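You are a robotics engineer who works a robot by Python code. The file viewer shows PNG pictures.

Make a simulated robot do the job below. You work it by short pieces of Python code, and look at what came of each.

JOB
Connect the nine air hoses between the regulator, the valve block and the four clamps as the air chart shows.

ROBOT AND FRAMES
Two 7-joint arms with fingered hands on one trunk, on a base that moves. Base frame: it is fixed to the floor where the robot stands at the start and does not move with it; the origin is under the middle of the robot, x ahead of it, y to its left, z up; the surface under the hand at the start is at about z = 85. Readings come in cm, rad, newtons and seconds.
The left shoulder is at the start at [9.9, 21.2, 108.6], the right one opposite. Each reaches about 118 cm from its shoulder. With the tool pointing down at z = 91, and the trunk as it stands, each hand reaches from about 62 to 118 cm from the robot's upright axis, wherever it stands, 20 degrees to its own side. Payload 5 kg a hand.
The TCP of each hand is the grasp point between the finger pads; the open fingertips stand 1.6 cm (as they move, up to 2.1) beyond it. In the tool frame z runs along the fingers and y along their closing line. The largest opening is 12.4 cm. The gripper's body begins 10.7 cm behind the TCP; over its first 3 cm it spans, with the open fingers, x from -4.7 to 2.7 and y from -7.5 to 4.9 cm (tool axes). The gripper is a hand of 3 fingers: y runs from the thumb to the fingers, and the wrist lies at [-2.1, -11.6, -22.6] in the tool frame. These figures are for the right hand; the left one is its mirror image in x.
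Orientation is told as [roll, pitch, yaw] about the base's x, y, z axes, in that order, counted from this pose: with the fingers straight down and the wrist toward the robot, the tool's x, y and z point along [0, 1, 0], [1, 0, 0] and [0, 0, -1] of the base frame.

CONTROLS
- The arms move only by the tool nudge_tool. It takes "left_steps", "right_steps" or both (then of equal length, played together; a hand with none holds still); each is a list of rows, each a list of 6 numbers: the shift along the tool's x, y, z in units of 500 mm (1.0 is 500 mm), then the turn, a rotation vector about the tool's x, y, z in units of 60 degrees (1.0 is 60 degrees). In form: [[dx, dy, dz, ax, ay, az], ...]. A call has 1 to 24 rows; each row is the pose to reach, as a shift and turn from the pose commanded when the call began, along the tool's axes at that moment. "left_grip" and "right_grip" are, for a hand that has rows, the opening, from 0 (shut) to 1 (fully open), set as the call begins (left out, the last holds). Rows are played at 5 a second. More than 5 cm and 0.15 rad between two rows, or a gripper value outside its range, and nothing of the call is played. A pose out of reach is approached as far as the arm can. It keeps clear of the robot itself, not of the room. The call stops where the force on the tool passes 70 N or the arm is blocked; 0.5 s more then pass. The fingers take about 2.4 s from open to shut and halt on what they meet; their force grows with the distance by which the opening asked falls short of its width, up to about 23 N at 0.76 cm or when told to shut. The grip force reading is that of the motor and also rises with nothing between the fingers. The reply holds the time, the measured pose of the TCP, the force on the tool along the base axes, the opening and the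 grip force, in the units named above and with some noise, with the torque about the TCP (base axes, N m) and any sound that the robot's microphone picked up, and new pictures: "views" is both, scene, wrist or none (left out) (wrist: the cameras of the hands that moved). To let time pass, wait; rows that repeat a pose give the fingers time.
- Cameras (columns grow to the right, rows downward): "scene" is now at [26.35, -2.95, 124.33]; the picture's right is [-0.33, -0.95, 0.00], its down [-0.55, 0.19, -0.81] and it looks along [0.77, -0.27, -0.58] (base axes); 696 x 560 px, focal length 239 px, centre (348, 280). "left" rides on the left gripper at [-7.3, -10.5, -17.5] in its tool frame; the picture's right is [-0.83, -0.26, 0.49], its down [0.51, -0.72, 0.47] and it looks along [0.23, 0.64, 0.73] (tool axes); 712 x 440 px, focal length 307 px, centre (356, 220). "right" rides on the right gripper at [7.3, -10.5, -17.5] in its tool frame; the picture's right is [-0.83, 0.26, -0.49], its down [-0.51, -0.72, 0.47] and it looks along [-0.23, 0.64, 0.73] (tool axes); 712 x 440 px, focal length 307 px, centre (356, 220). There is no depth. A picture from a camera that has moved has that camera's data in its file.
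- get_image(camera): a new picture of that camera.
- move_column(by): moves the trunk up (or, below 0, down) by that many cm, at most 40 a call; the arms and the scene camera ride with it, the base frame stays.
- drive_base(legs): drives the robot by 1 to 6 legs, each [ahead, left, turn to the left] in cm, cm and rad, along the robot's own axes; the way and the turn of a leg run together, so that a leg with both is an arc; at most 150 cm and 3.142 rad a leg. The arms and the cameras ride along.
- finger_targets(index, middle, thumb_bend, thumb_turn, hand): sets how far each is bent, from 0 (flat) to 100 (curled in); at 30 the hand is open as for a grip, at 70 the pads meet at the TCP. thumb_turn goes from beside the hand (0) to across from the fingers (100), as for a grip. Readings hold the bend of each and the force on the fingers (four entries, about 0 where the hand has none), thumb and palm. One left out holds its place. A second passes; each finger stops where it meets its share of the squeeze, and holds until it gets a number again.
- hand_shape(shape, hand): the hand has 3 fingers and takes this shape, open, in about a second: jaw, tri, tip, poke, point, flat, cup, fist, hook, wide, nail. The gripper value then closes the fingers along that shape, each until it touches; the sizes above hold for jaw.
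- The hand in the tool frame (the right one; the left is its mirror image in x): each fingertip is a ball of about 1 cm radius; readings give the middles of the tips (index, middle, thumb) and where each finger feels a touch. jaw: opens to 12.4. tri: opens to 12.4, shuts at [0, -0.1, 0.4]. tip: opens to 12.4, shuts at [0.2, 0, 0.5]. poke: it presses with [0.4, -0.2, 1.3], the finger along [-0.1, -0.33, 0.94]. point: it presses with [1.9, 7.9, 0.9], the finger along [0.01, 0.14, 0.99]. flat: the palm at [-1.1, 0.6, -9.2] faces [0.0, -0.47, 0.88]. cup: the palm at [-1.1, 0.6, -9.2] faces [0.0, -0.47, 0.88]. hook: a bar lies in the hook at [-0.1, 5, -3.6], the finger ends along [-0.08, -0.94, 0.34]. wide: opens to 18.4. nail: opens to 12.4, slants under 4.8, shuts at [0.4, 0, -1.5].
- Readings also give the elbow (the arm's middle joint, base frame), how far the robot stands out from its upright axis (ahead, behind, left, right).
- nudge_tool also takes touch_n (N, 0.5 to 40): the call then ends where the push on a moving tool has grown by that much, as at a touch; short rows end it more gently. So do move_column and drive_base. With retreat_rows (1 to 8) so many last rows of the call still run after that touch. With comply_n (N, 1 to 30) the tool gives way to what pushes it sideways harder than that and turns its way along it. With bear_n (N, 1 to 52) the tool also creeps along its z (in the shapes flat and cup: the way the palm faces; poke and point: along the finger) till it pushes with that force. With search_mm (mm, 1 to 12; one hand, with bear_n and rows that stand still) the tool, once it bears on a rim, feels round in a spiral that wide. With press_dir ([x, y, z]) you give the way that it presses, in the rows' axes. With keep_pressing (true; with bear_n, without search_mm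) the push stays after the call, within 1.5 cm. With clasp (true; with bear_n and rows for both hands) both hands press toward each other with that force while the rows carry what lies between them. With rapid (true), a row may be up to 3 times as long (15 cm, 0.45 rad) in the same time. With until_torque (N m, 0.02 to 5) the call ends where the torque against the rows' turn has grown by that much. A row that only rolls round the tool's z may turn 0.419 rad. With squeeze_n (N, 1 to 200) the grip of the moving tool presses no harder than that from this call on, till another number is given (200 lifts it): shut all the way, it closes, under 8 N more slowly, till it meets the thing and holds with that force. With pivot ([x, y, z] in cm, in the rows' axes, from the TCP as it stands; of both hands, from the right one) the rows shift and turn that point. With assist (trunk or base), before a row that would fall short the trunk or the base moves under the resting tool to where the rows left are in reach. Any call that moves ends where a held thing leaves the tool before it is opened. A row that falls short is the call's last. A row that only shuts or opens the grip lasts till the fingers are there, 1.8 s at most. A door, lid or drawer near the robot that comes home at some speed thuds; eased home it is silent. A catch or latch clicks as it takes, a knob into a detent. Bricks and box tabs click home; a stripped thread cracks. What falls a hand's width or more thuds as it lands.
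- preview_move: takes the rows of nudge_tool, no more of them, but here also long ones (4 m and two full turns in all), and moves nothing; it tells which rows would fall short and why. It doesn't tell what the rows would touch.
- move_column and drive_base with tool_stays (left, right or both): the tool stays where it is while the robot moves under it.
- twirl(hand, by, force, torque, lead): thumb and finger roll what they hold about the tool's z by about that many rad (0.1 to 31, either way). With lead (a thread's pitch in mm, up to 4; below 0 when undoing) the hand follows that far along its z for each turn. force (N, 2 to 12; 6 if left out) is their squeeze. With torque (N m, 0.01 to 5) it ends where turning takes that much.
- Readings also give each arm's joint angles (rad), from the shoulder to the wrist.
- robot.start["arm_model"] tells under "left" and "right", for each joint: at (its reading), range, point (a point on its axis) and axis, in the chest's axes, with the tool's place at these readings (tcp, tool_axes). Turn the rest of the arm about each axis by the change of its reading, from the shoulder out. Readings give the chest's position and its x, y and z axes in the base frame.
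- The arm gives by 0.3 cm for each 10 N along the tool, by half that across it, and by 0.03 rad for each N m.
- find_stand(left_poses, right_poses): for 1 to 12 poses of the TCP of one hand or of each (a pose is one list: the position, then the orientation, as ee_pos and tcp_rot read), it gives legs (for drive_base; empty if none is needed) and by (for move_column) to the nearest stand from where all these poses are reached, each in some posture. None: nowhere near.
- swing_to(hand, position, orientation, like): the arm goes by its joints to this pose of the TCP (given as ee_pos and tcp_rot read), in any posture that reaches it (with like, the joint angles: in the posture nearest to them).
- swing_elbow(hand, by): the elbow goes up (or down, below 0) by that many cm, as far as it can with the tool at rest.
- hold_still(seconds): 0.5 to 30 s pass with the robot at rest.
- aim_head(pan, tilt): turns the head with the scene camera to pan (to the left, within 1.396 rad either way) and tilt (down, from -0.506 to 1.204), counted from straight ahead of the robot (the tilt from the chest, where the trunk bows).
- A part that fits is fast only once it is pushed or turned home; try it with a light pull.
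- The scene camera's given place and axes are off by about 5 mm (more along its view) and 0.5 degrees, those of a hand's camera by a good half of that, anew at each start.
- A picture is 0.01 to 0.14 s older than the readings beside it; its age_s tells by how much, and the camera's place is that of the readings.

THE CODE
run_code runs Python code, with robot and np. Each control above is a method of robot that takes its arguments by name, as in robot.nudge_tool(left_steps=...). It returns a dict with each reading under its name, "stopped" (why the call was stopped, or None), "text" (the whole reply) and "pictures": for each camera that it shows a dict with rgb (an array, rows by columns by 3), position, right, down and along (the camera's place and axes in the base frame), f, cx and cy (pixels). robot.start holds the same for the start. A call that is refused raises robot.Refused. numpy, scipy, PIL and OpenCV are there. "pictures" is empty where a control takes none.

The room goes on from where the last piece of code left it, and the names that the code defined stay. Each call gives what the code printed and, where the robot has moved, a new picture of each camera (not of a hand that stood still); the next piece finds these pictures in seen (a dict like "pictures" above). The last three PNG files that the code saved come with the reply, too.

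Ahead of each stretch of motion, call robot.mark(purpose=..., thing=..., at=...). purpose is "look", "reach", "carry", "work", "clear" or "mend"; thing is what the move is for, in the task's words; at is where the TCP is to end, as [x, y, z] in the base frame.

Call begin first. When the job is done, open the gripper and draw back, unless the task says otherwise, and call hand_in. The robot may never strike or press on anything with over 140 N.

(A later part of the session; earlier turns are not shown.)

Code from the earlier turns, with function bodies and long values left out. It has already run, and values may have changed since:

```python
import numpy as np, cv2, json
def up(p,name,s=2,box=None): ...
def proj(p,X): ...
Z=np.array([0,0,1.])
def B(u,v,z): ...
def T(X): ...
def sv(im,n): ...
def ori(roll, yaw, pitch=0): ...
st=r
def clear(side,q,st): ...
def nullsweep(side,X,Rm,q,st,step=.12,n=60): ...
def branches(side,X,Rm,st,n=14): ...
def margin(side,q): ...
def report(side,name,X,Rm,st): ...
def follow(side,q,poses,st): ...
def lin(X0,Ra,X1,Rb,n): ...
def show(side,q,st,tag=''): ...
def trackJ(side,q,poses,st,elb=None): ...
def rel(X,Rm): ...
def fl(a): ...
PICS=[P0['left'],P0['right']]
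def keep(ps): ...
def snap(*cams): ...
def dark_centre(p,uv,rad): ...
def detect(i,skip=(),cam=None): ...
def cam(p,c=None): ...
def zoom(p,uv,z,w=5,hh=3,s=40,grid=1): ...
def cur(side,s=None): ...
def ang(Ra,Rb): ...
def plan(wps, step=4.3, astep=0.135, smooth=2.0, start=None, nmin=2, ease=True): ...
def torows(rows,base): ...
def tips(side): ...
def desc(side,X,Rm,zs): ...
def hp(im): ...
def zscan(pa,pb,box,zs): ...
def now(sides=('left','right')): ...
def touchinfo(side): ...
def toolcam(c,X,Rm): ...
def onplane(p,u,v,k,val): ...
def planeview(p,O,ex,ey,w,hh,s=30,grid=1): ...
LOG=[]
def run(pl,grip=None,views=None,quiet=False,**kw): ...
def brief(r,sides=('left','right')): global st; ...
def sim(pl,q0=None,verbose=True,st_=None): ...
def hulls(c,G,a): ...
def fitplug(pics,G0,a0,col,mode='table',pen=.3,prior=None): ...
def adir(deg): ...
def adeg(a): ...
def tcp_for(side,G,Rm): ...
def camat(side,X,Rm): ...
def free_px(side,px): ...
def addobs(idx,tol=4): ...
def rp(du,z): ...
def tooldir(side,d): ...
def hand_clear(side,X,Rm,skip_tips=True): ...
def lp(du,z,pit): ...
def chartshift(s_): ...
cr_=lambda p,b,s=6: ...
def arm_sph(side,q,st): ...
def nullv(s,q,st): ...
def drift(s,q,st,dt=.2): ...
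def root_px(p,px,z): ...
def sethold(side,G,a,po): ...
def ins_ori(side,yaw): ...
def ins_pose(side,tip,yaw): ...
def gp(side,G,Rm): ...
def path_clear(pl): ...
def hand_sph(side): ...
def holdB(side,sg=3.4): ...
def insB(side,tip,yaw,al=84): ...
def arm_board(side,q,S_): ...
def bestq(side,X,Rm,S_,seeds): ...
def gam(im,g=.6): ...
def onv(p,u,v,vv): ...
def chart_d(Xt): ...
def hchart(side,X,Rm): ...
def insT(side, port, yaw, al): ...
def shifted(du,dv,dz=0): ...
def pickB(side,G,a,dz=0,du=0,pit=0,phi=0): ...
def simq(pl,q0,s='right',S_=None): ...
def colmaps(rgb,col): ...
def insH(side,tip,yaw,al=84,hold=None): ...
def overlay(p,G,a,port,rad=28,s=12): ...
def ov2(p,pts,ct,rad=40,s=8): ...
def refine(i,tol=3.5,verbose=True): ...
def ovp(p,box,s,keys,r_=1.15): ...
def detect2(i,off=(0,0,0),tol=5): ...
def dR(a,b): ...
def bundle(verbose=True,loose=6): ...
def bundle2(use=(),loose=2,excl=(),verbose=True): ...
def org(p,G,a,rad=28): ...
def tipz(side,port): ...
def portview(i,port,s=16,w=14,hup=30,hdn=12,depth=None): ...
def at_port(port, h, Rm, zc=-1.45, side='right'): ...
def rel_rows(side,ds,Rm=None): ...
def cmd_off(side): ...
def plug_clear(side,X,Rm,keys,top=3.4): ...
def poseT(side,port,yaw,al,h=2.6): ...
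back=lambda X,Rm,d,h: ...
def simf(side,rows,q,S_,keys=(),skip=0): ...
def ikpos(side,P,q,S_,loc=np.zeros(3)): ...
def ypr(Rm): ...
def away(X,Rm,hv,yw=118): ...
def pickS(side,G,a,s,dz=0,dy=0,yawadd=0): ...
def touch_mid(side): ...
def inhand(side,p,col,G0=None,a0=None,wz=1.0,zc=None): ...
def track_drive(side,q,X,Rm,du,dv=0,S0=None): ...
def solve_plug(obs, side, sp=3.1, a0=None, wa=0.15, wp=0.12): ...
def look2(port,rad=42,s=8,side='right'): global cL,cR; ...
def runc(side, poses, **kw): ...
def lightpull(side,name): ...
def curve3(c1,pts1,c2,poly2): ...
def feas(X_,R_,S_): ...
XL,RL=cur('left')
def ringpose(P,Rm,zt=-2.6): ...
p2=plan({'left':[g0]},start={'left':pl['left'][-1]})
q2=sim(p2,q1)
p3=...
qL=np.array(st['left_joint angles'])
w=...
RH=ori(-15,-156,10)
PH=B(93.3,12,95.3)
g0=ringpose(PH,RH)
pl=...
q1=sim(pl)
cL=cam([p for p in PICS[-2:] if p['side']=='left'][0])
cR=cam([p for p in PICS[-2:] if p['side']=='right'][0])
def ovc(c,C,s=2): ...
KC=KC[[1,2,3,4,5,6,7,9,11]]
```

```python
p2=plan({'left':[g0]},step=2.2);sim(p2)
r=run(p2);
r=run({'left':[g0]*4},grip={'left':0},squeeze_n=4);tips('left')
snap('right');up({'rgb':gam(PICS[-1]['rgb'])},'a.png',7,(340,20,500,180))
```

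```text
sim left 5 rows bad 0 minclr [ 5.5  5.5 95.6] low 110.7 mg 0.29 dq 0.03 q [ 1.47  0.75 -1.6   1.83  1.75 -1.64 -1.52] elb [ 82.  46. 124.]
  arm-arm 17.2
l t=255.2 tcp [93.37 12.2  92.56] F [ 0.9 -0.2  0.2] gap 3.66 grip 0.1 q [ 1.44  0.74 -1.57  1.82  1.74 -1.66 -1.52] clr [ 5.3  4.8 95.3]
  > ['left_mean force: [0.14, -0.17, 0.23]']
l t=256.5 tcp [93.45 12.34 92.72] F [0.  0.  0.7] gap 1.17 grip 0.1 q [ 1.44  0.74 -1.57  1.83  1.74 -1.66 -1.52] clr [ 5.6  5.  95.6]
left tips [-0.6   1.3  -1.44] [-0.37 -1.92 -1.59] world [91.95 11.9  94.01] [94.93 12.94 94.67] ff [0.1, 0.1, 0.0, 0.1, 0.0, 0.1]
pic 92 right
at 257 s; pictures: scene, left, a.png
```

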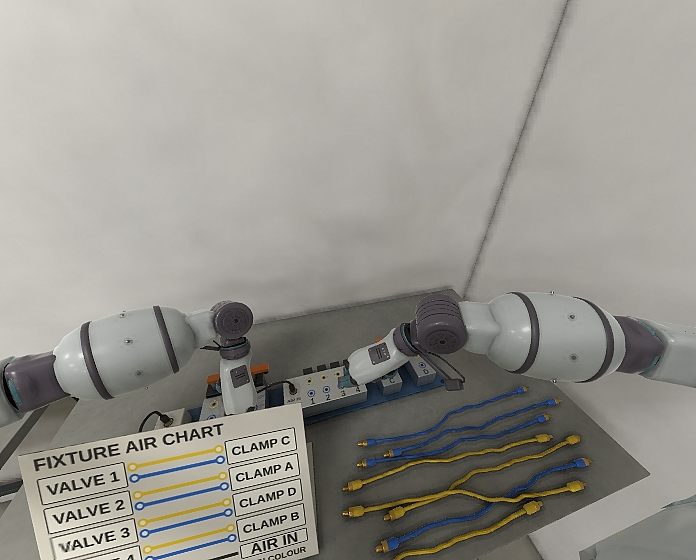

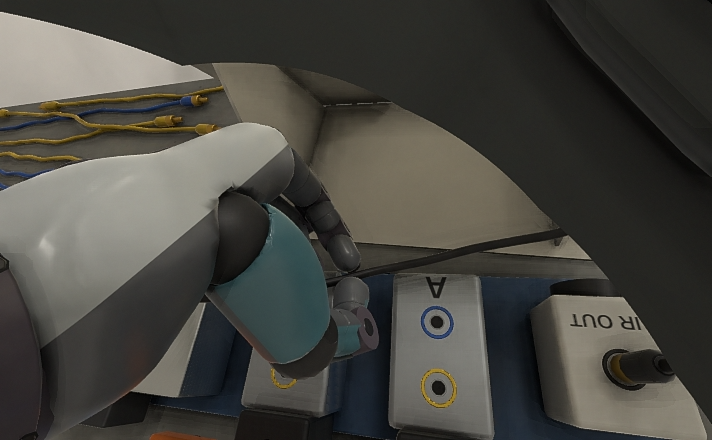

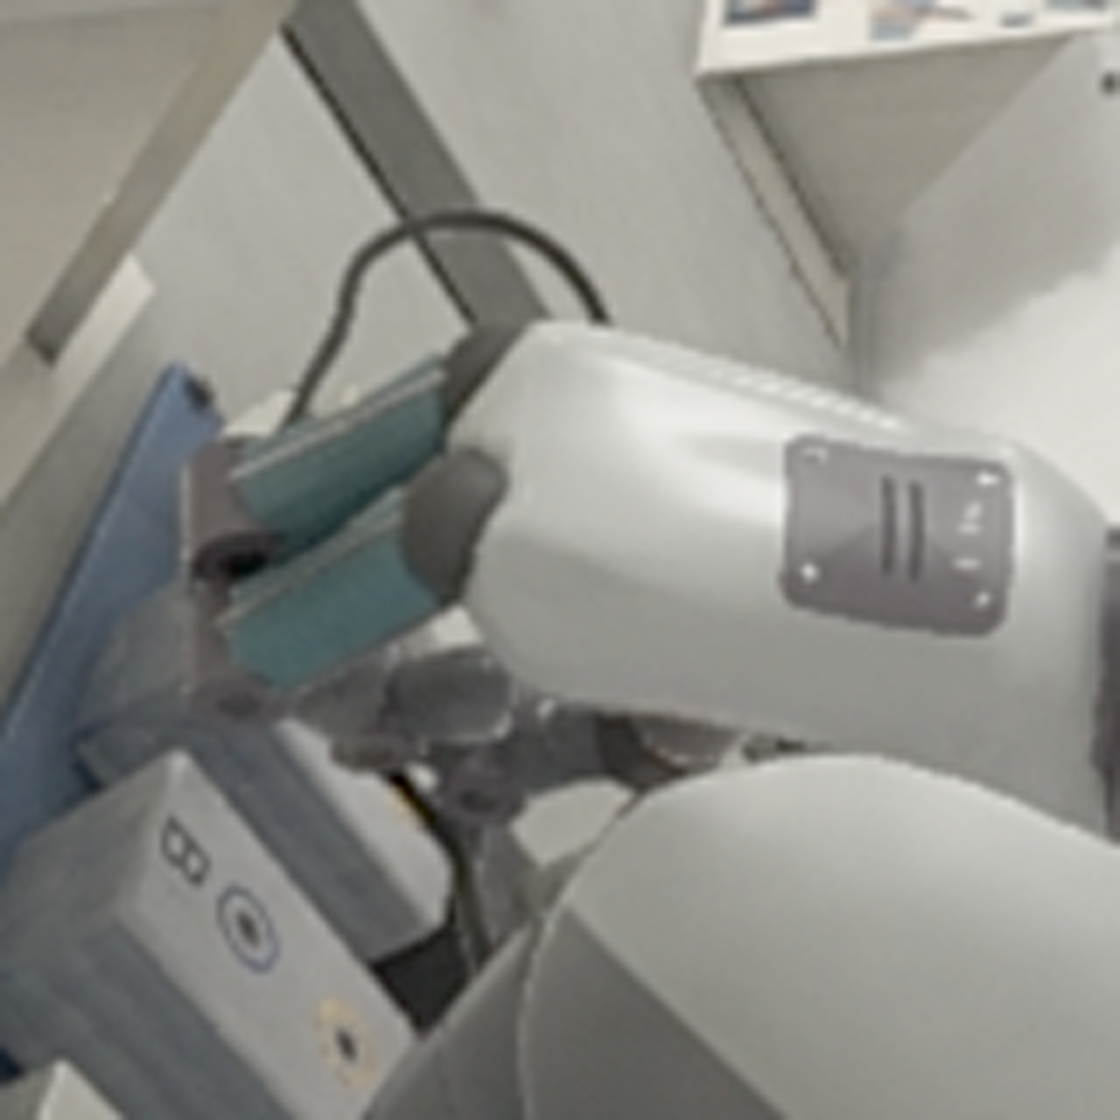

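```python
snap('left');pL=PICS[-1];up({'rgb':gam(pL['rgb'])},'a.png',7,(270,210,430,350))
cL=cam(pL);sv(ovc(cL,KC),'b.png');print(robot.preview_move(left_steps=[[0]*6])['text'])
```

```text
pic 93 left
every row is in reach
left fingertips at the last pose, as now bent (base frame): [[88.9, 27.5, 94.0], [91.1, 25.4, 97.8], [91.2, 28.6, 94.6]]
at 257 s; pictures: scene, a.png, b.png
```

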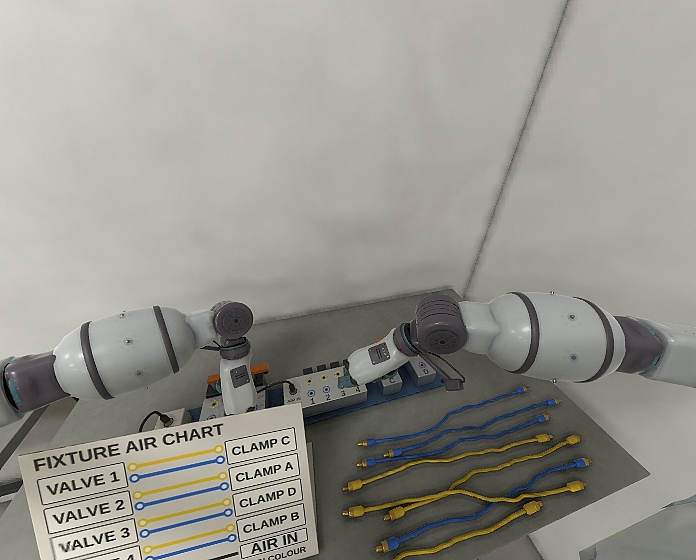

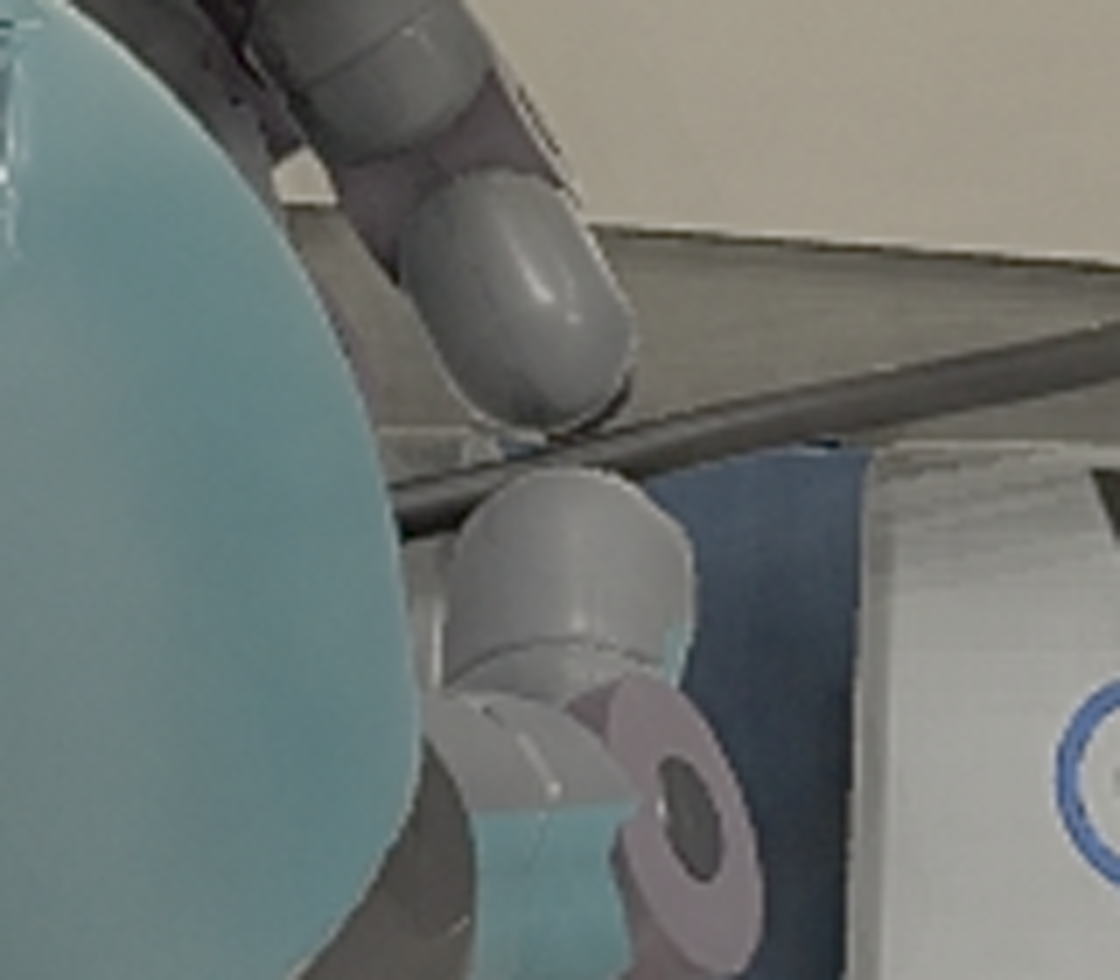

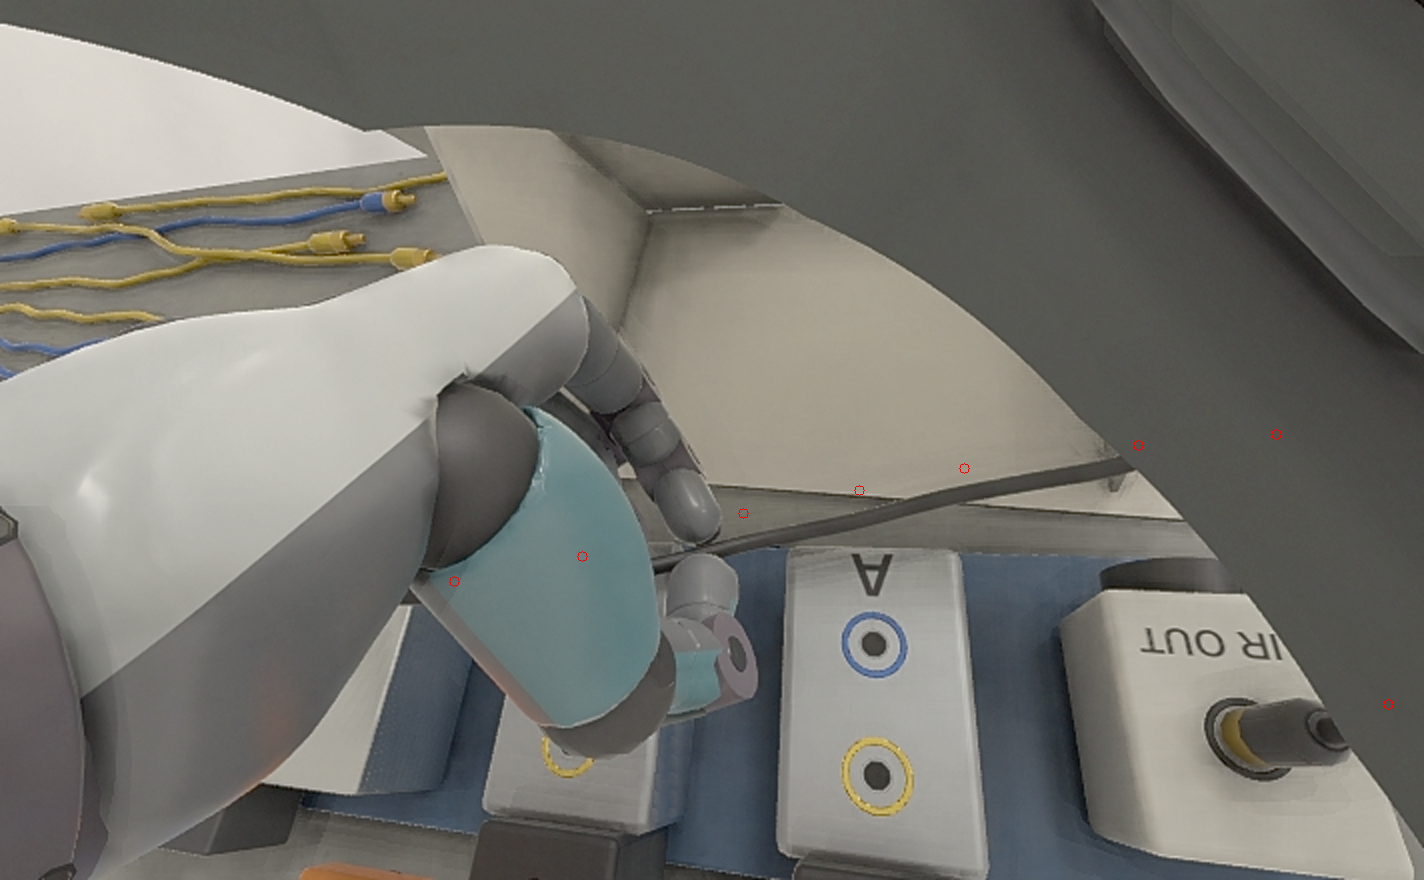

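```python
robot.mark(purpose='carry',thing='black hose, draped behind the clamps',at=fl(ringpose(B(109,14,100),ori(0,-146),-1.3)[0]))
r=run(rel_rows('left',[Z*.3,B(.1,0,1.1),B(.3,0,2.2)]),grip={'left':0},squeeze_n=6,views='wrist');tips('left')
up({'rgb':gam(PICS[-1]['rgb'])},'a.png',7,(270,210,430,350))
```

```text
l t=257.8 tcp [93.63 12.31 95.05] F [ 1.2  0.2 -0.9] gap 0.03 grip 6.0 q [ 1.48  0.75 -1.57  1.84  1.77 -1.67 -1.51] clr [ 6.2  6.5 95.6]
pic 94 left
left tips [-0.71  0.62 -1.42] [-0.29 -1.42 -1.55] world [92.69 12.25 96.47] [94.7  12.66 96.85] ff [0.0, 0.0, 0.0, 0.1, 0.0, 0.1]
at 258 s; pictures: scene, left, a.png
```

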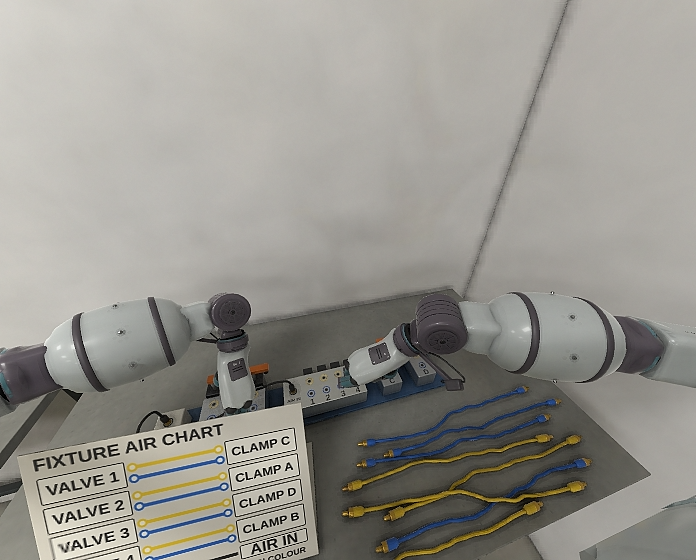

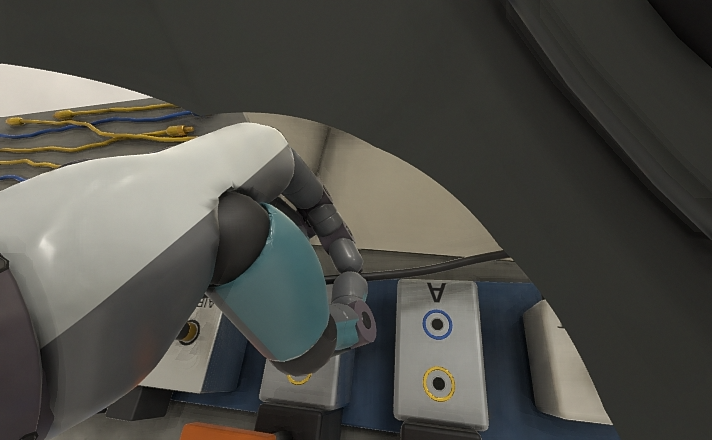

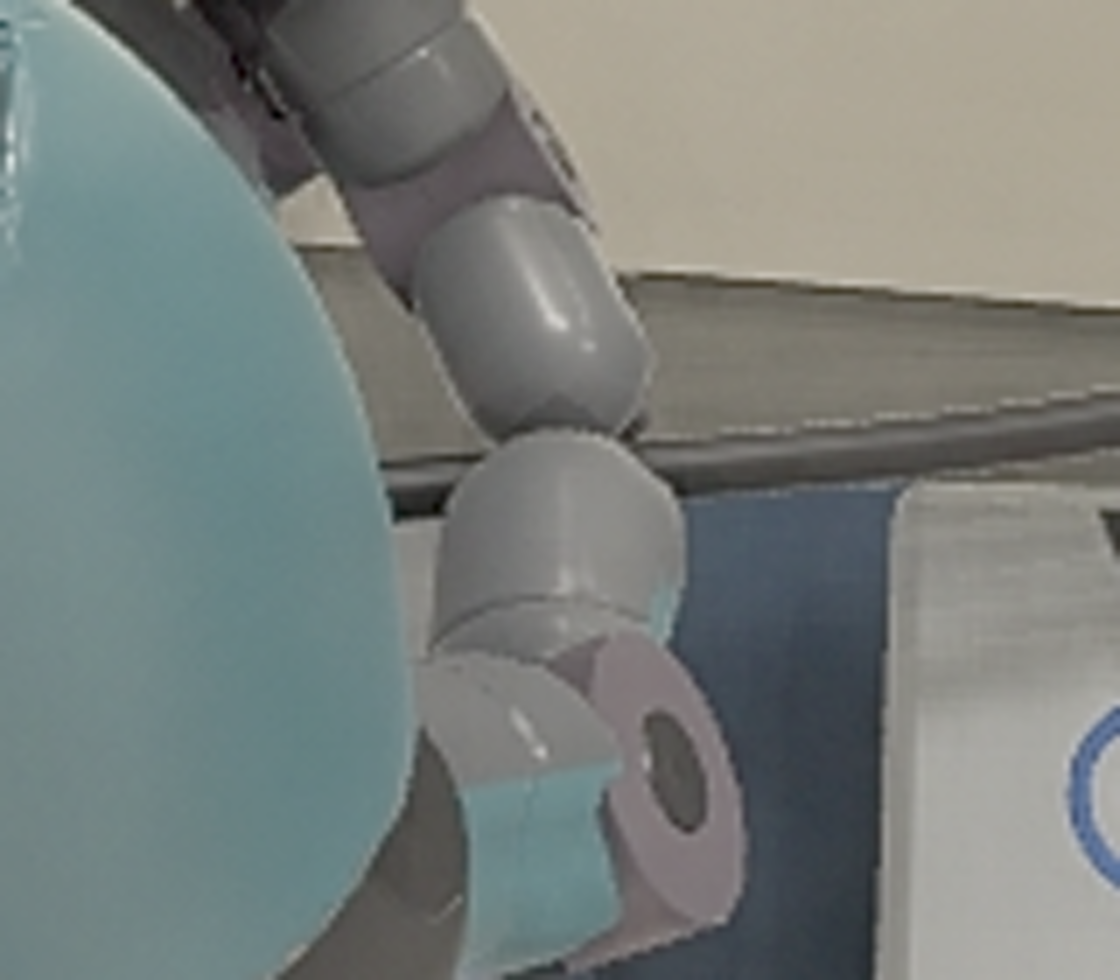

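```python
snap('right');cR=refine(len(PICS)-1,verbose=False);cL=refine(94,verbose=False)
up({'rgb':gam(cR['rgb'])},'a.png',7,(340,20,500,180));sv(ovc(cL,KC),'b.png')
```

```text
pic 95 right
no ports
at 258 s; pictures: a.png, b.png
```

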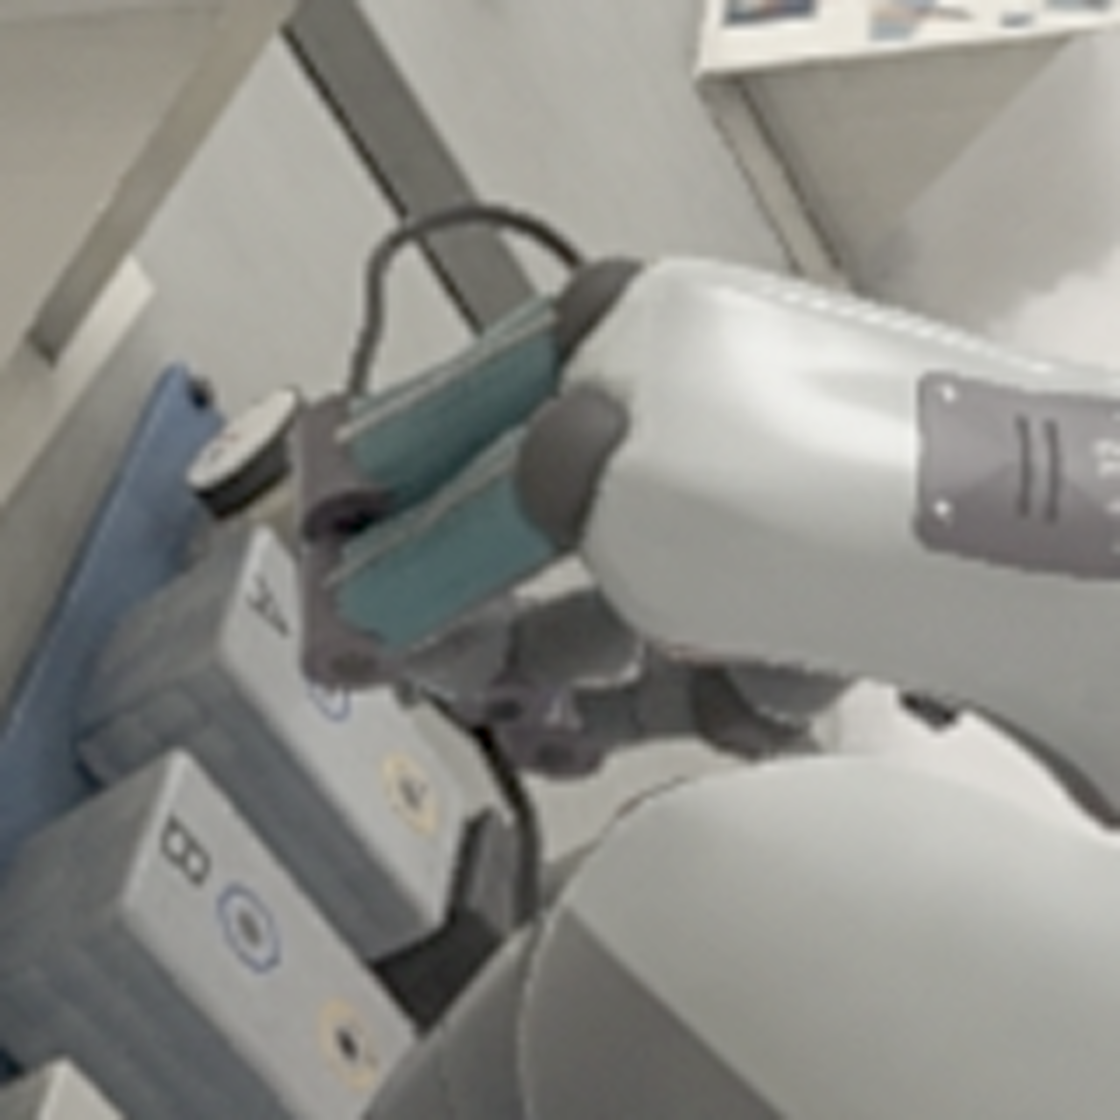

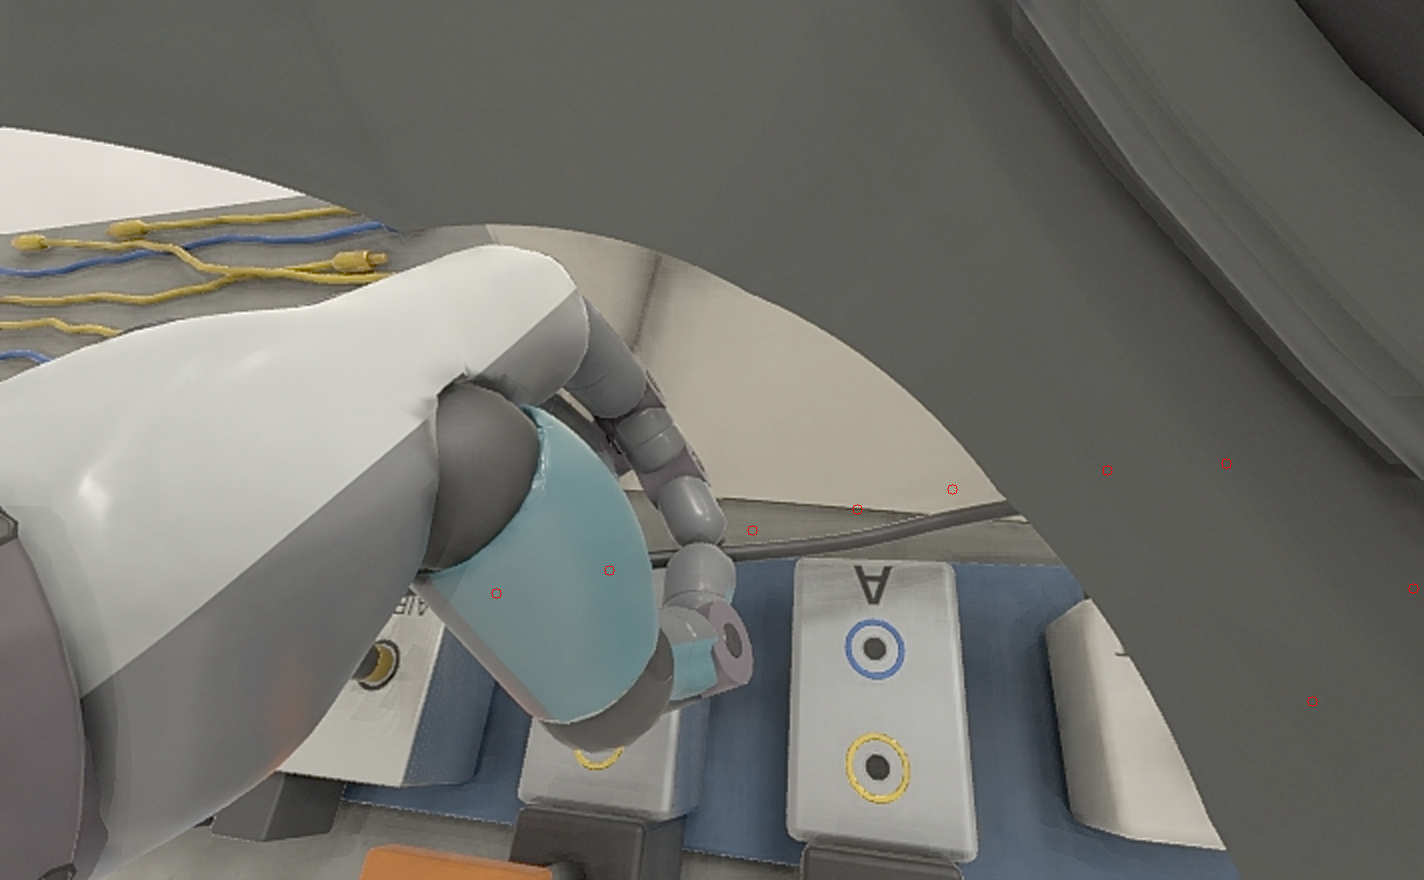

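```python
RH=ori(2,-156,10);g0=ringpose(B(93.7,11.8,95.3),RH,-2.2);X,Rm=cur('left');print(T(Rm[:,0]),T(RH[:,0]),T(g0[0]))
p2=plan({'left':[(X+Z*.2,ori(-7,-156,10)),g0]},step=1.5,astep=.08);sim(p2)
robot.mark(purpose='mend',thing='black hose, take it again',at=fl(g0[0]))
r=run(p2,grip={'left':.22});snap('left');up({'rgb':gam(PICS[-1]['rgb'])},'a.png',7,(270,210,430,350));tips('left')
```

```text
[ 0.43 -0.87 -0.25] [ 0.4  -0.92  0.03] [94.06 11.44 93.11]
sim left 6 rows bad 0 minclr [ 6.1  3.9 95.9] low 110.3 mg 0.35 dq 0.06 q [ 1.41  0.86 -1.51  1.92  1.75 -1.47 -1.72] elb [ 78.  50. 124.]
  arm-arm 17.7
l t=259.4 tcp [94.03 11.54 92.91] F [-0.3  0.6  1. ] gap 2.78 grip 0.1 q [ 1.39  0.86 -1.5   1.92  1.73 -1.47 -1.71] clr [ 6.   3.5 97.1]
pic 96 left
left tips [-0.52  2.37 -1.46] [-0.27 -2.52 -1.75] world [91.44 10.99 93.91] [95.87 12.73 95.07] ff [0.0, 0.1, 0.1, 0.1, 0.0, 0.1]
at 259 s; pictures: scene, left, a.png
```

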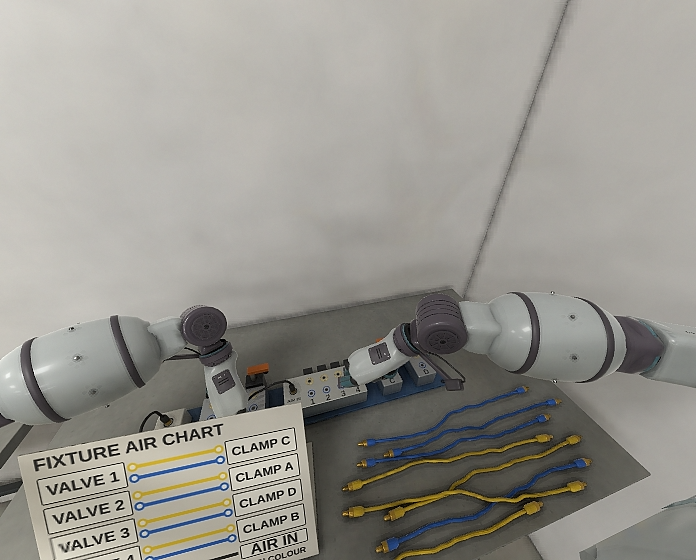

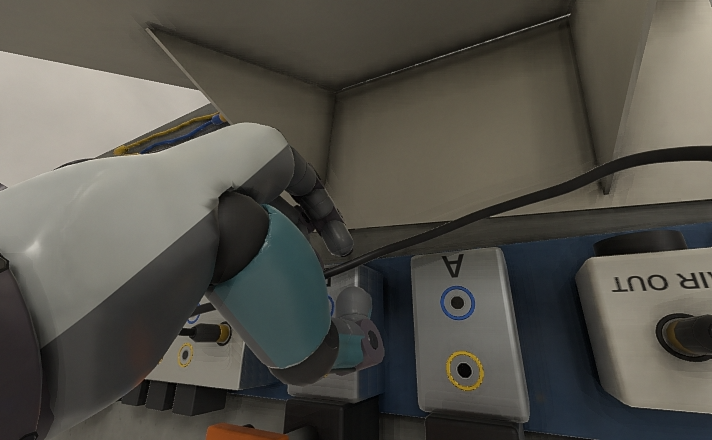

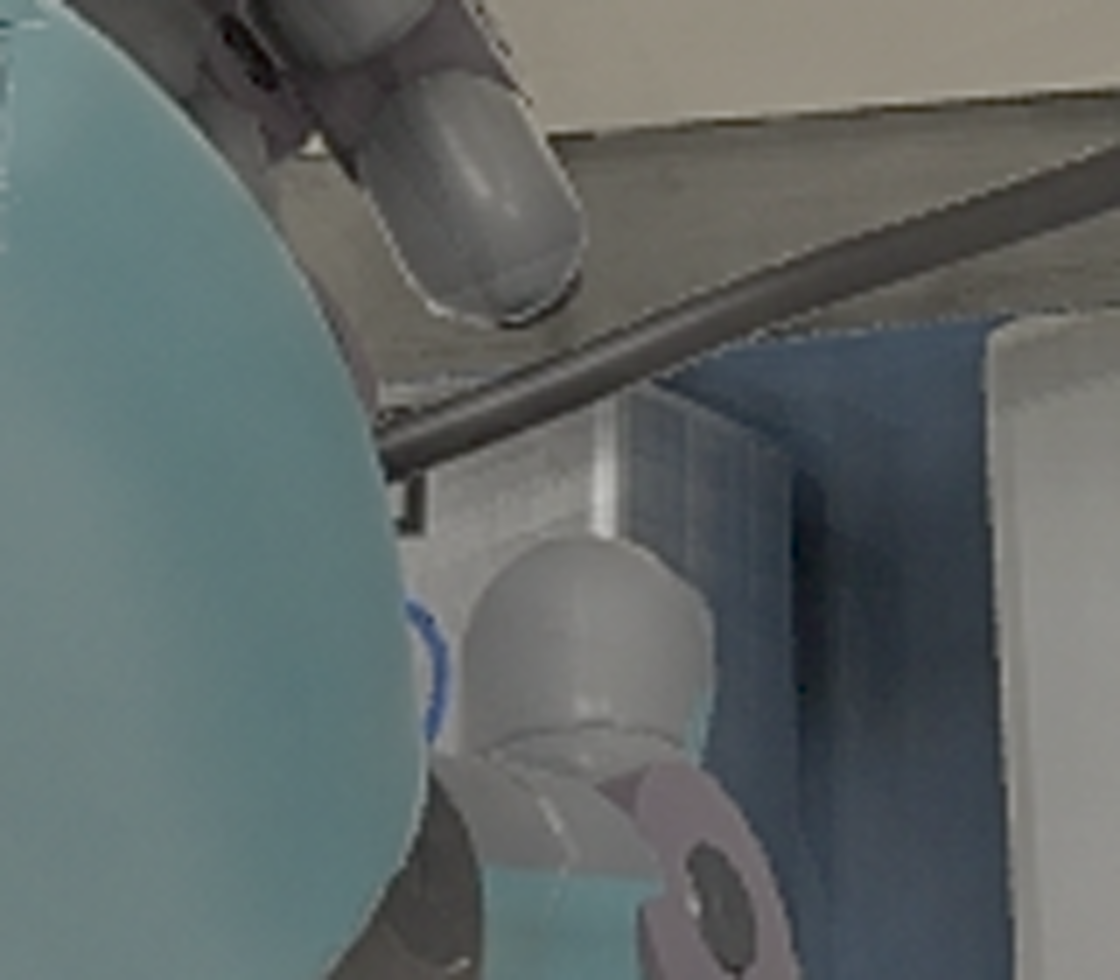

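```python
r=run({'left':[g0]},grip={'left':0},squeeze_n=8)
robot.mark(purpose='carry',thing='black hose, draped behind the clamps',at=fl(ringpose(B(109,13,100),ori(0,-146))[0]))
r=run(rel_rows('left',[Z*.2,B(.1,0,1.1),B(.4,0,2.4),B(.8,0,3.6)]),views='wrist');tips('left')
up({'rgb':gam(PICS[-1]['rgb'])},'a.png',7,(270,210,430,350))
```

```text
l t=260.0 tcp [94.21 11.29 93.17] F [1.  0.6 0.3] gap 2.1 grip 0.2 q [ 1.4   0.86 -1.49  1.92  1.74 -1.48 -1.72] clr [ 6.1  3.7 97.2]
l t=261.4 tcp [95.05 11.32 96.66] F [-0.1  0.  -1. ] gap 0.02 grip 8.2 q [ 1.43  0.86 -1.46  1.92  1.78 -1.53 -1.71] clr [ 6.1  6.1 97.1]
pic 97 left
left tips [-0.74  0.76 -1.38] [-0.24 -1.5  -1.6 ] world [93.84 11.64 97.87] [96.04 12.08 98.48] ff [0.1, 0.0, 0.0, 0.0, 0.1, 0.1]
at 261 s; pictures: scene, left, a.png
```

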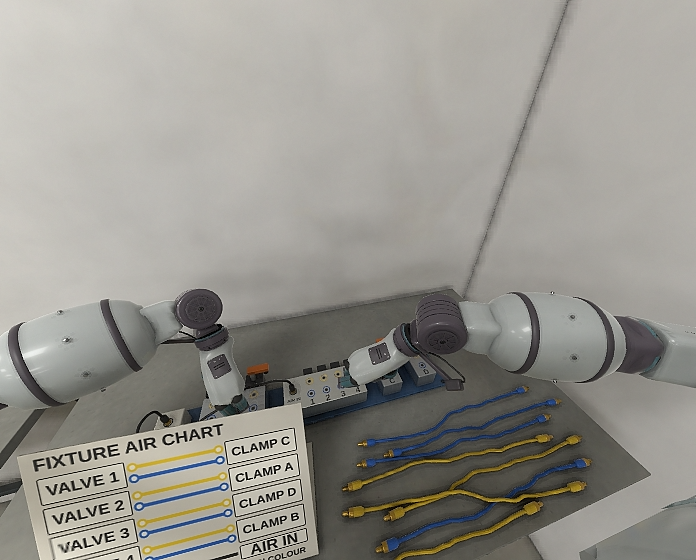

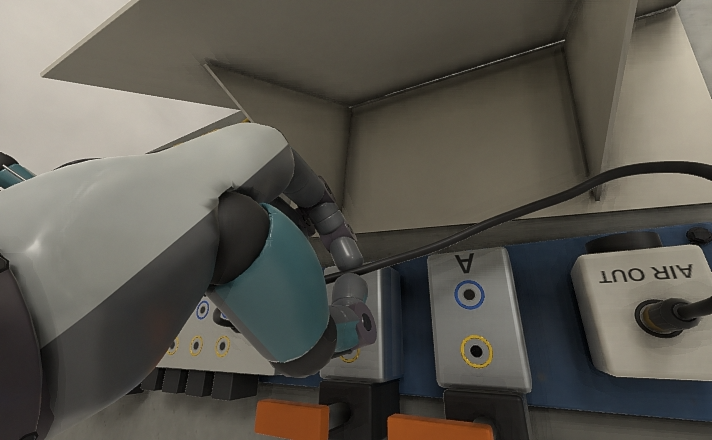

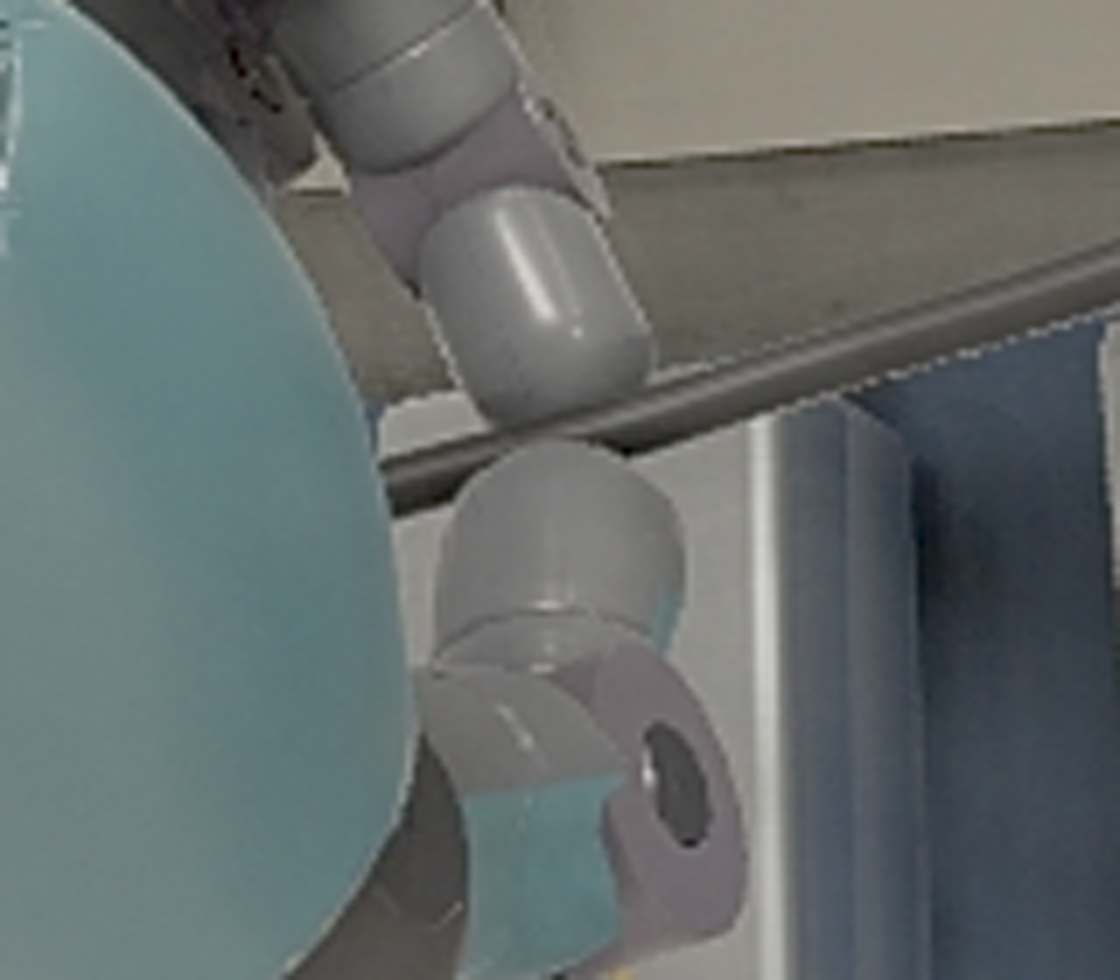

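```python
p3=plan({'left':[ringpose(B(*P_),R_,-1.8) for P_,R_ in(((98.5,12.3,103),ori(0,-156,6)),((104,13,103.5),ori(0,-154,0)),((107.5,13.5,100.3),ori(0,-152,-4)))]},step=2.5);q3=sim(p3);path_clear(p3)
r=run(p3,views='wrist');print(r['left_torque'])
snap('right');up({'rgb':gam(PICS[-1]['rgb'])},'a.png',5,(330,20,560,250))
```

```text
sim left 9 rows bad 0 minclr [ 6.3  6.6 97.2] low 113.6 mg 0.26 dq 0.10 q [ 1.49  0.67 -1.45  1.37  2.03 -1.74 -1.93] elb [ 84.  43. 125.]
  arm-arm 18.8
  hand-board left (4.0, 1, 4)
l t=263.8 tcp [107.35  12.94  98.64] F [-0.7 -0.2 -0.5] gap 0.02 grip 8.4 q [ 1.48  0.67 -1.43  1.37  2.02 -1.76 -1.93] clr [18.5  7.3 99.2]
pic 98 left
[0.01, -0.03, 0.01]
pic 99 right
at 264 s; pictures: scene, left, a.png
```

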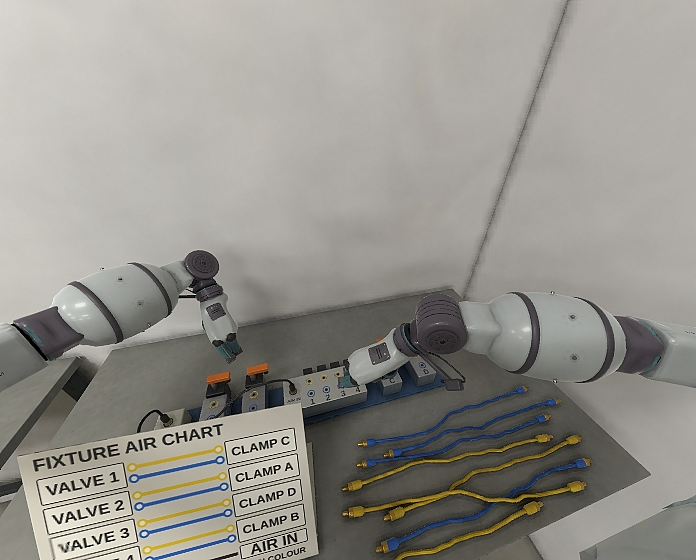

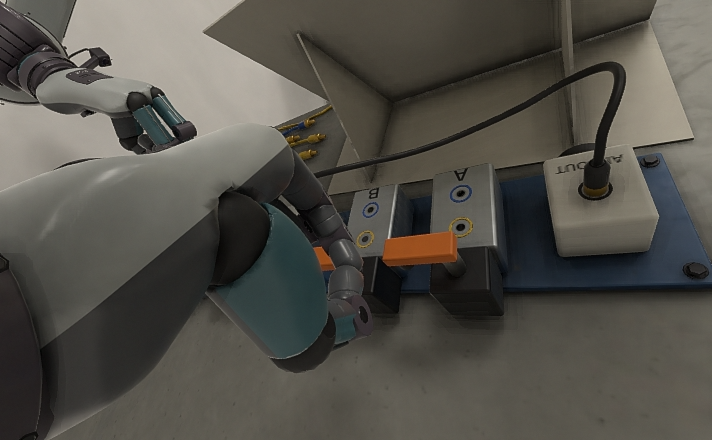

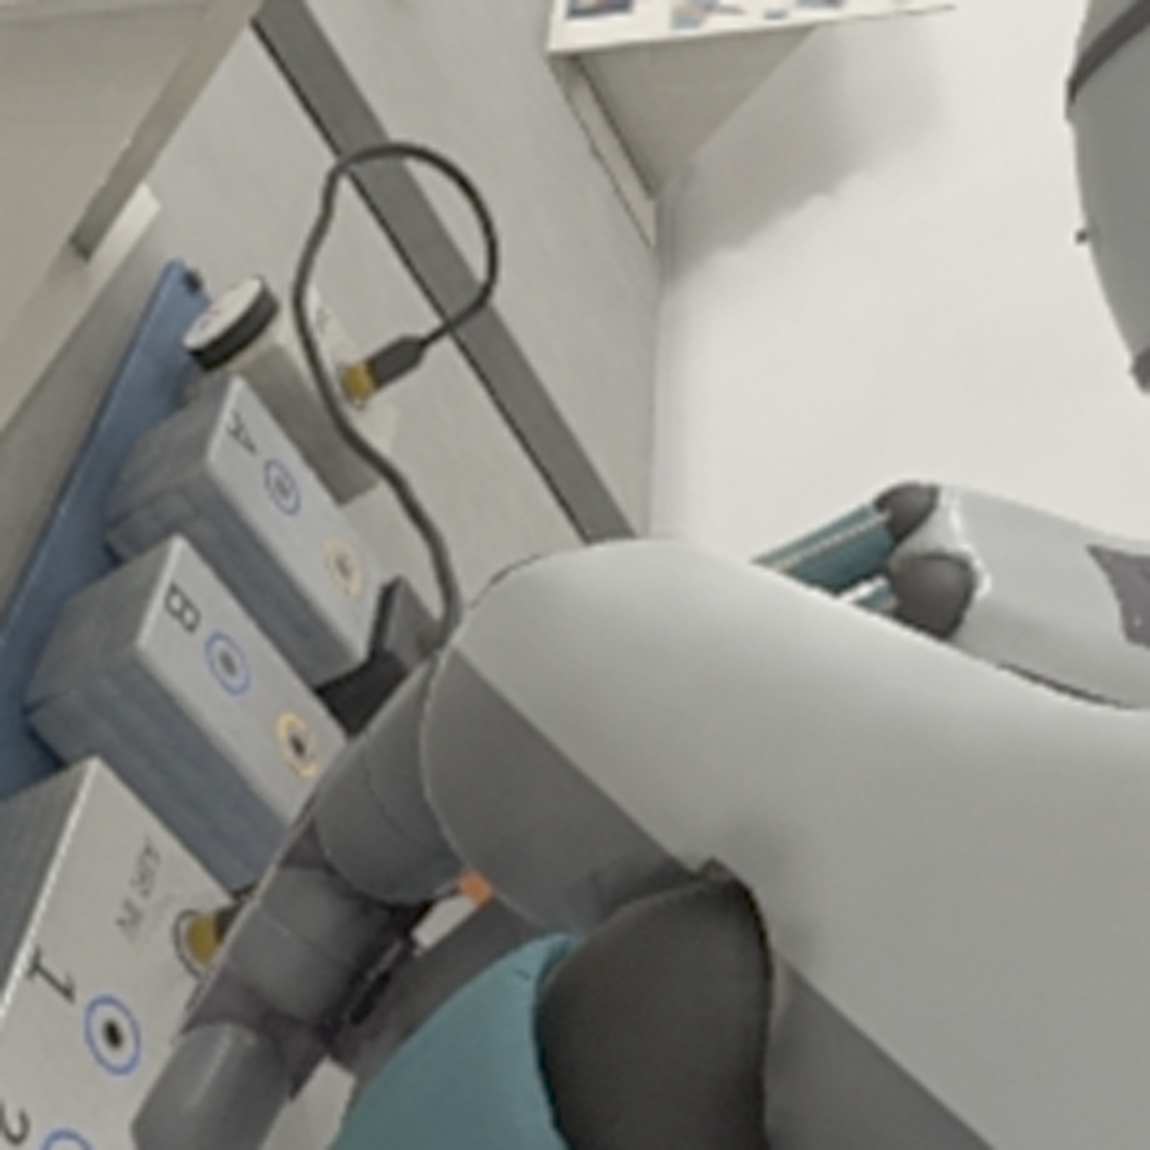

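```python
for s0,pl_,r_ in LOG[-6:]: print(r_['time'],r_['left_fingertips'],r_['left_bend'],r_['left_grip_force'],r_['left_finger_gap'])
snap('left');cL=refine(len(PICS)-1);cR=refine(99)
sv(ovc(cL,KC),'a.png');sv(ovc(cR,KC)[:560,600:1200],'b.png')
```

```text
256.5 [[-0.6, 1.3, -1.44], [1.28, -0.37, -5.75], [-0.37, -1.92, -1.59]] [74.0, 93.0, 50.0, 100.0] 0.1 1.17
257.8 [[-0.71, 0.62, -1.42], [1.38, -0.39, -6.41], [-0.29, -1.42, -1.55]] [76.0, 97.0, 51.0, 100.0] 6.0 0.03
259.4 [[-0.52, 2.37, -1.46], [1.32, -0.41, -5.69], [-0.27, -2.52, -1.75]] [71.0, 93.0, 50.0, 100.0] 0.1 2.78
260.0 [[-0.49, 1.78, -1.31], [1.32, -0.41, -5.69], [-0.3, -1.99, -1.75]] [73.0, 93.0, 50.0, 100.0] 0.2 2.1
261.4 [[-0.74, 0.76, -1.38], [1.33, -0.36, -6.26], [-0.24, -1.5, -1.6]] [75.0, 96.0, 50.0, 100.0] 8.2 0.02
263.8 [[-0.71, 0.45, -1.51], [1.27, -0.27, -7.09], [-0.31, -1.03, -1.82]] [76.0, 100.0, 53.0, 100.0] 8.4 0.02
pic 100 left
refine 100 [ 0.27 -0.13 -1.03 -0.43  0.23  0.03] [('yA', [-0.0, 0.0]), ('bA', [-0.1, -0.0]), ('yB', [0.1, 0.1]), ('bB', [0.1, -0.1])]
refine 99 [ 0.21  0.95 -0.24 -0.27  0.1   0.13] [('y2', [0.0, -0.1]), ('b1', [-0.1, 0.1]), ('b2', [-0.0, 0.1]), ('b3', [-0.0, -0.0]), ('b4', [0.1, -0.1]), ('yA', [-0.1, -0.0]), ('bA', [0.7, 1.0]), ('yB', [-0.0, -0.1]), ('bB', [-0.1, -0.2])]
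at 264 s; pictures: a.png, b.png
```

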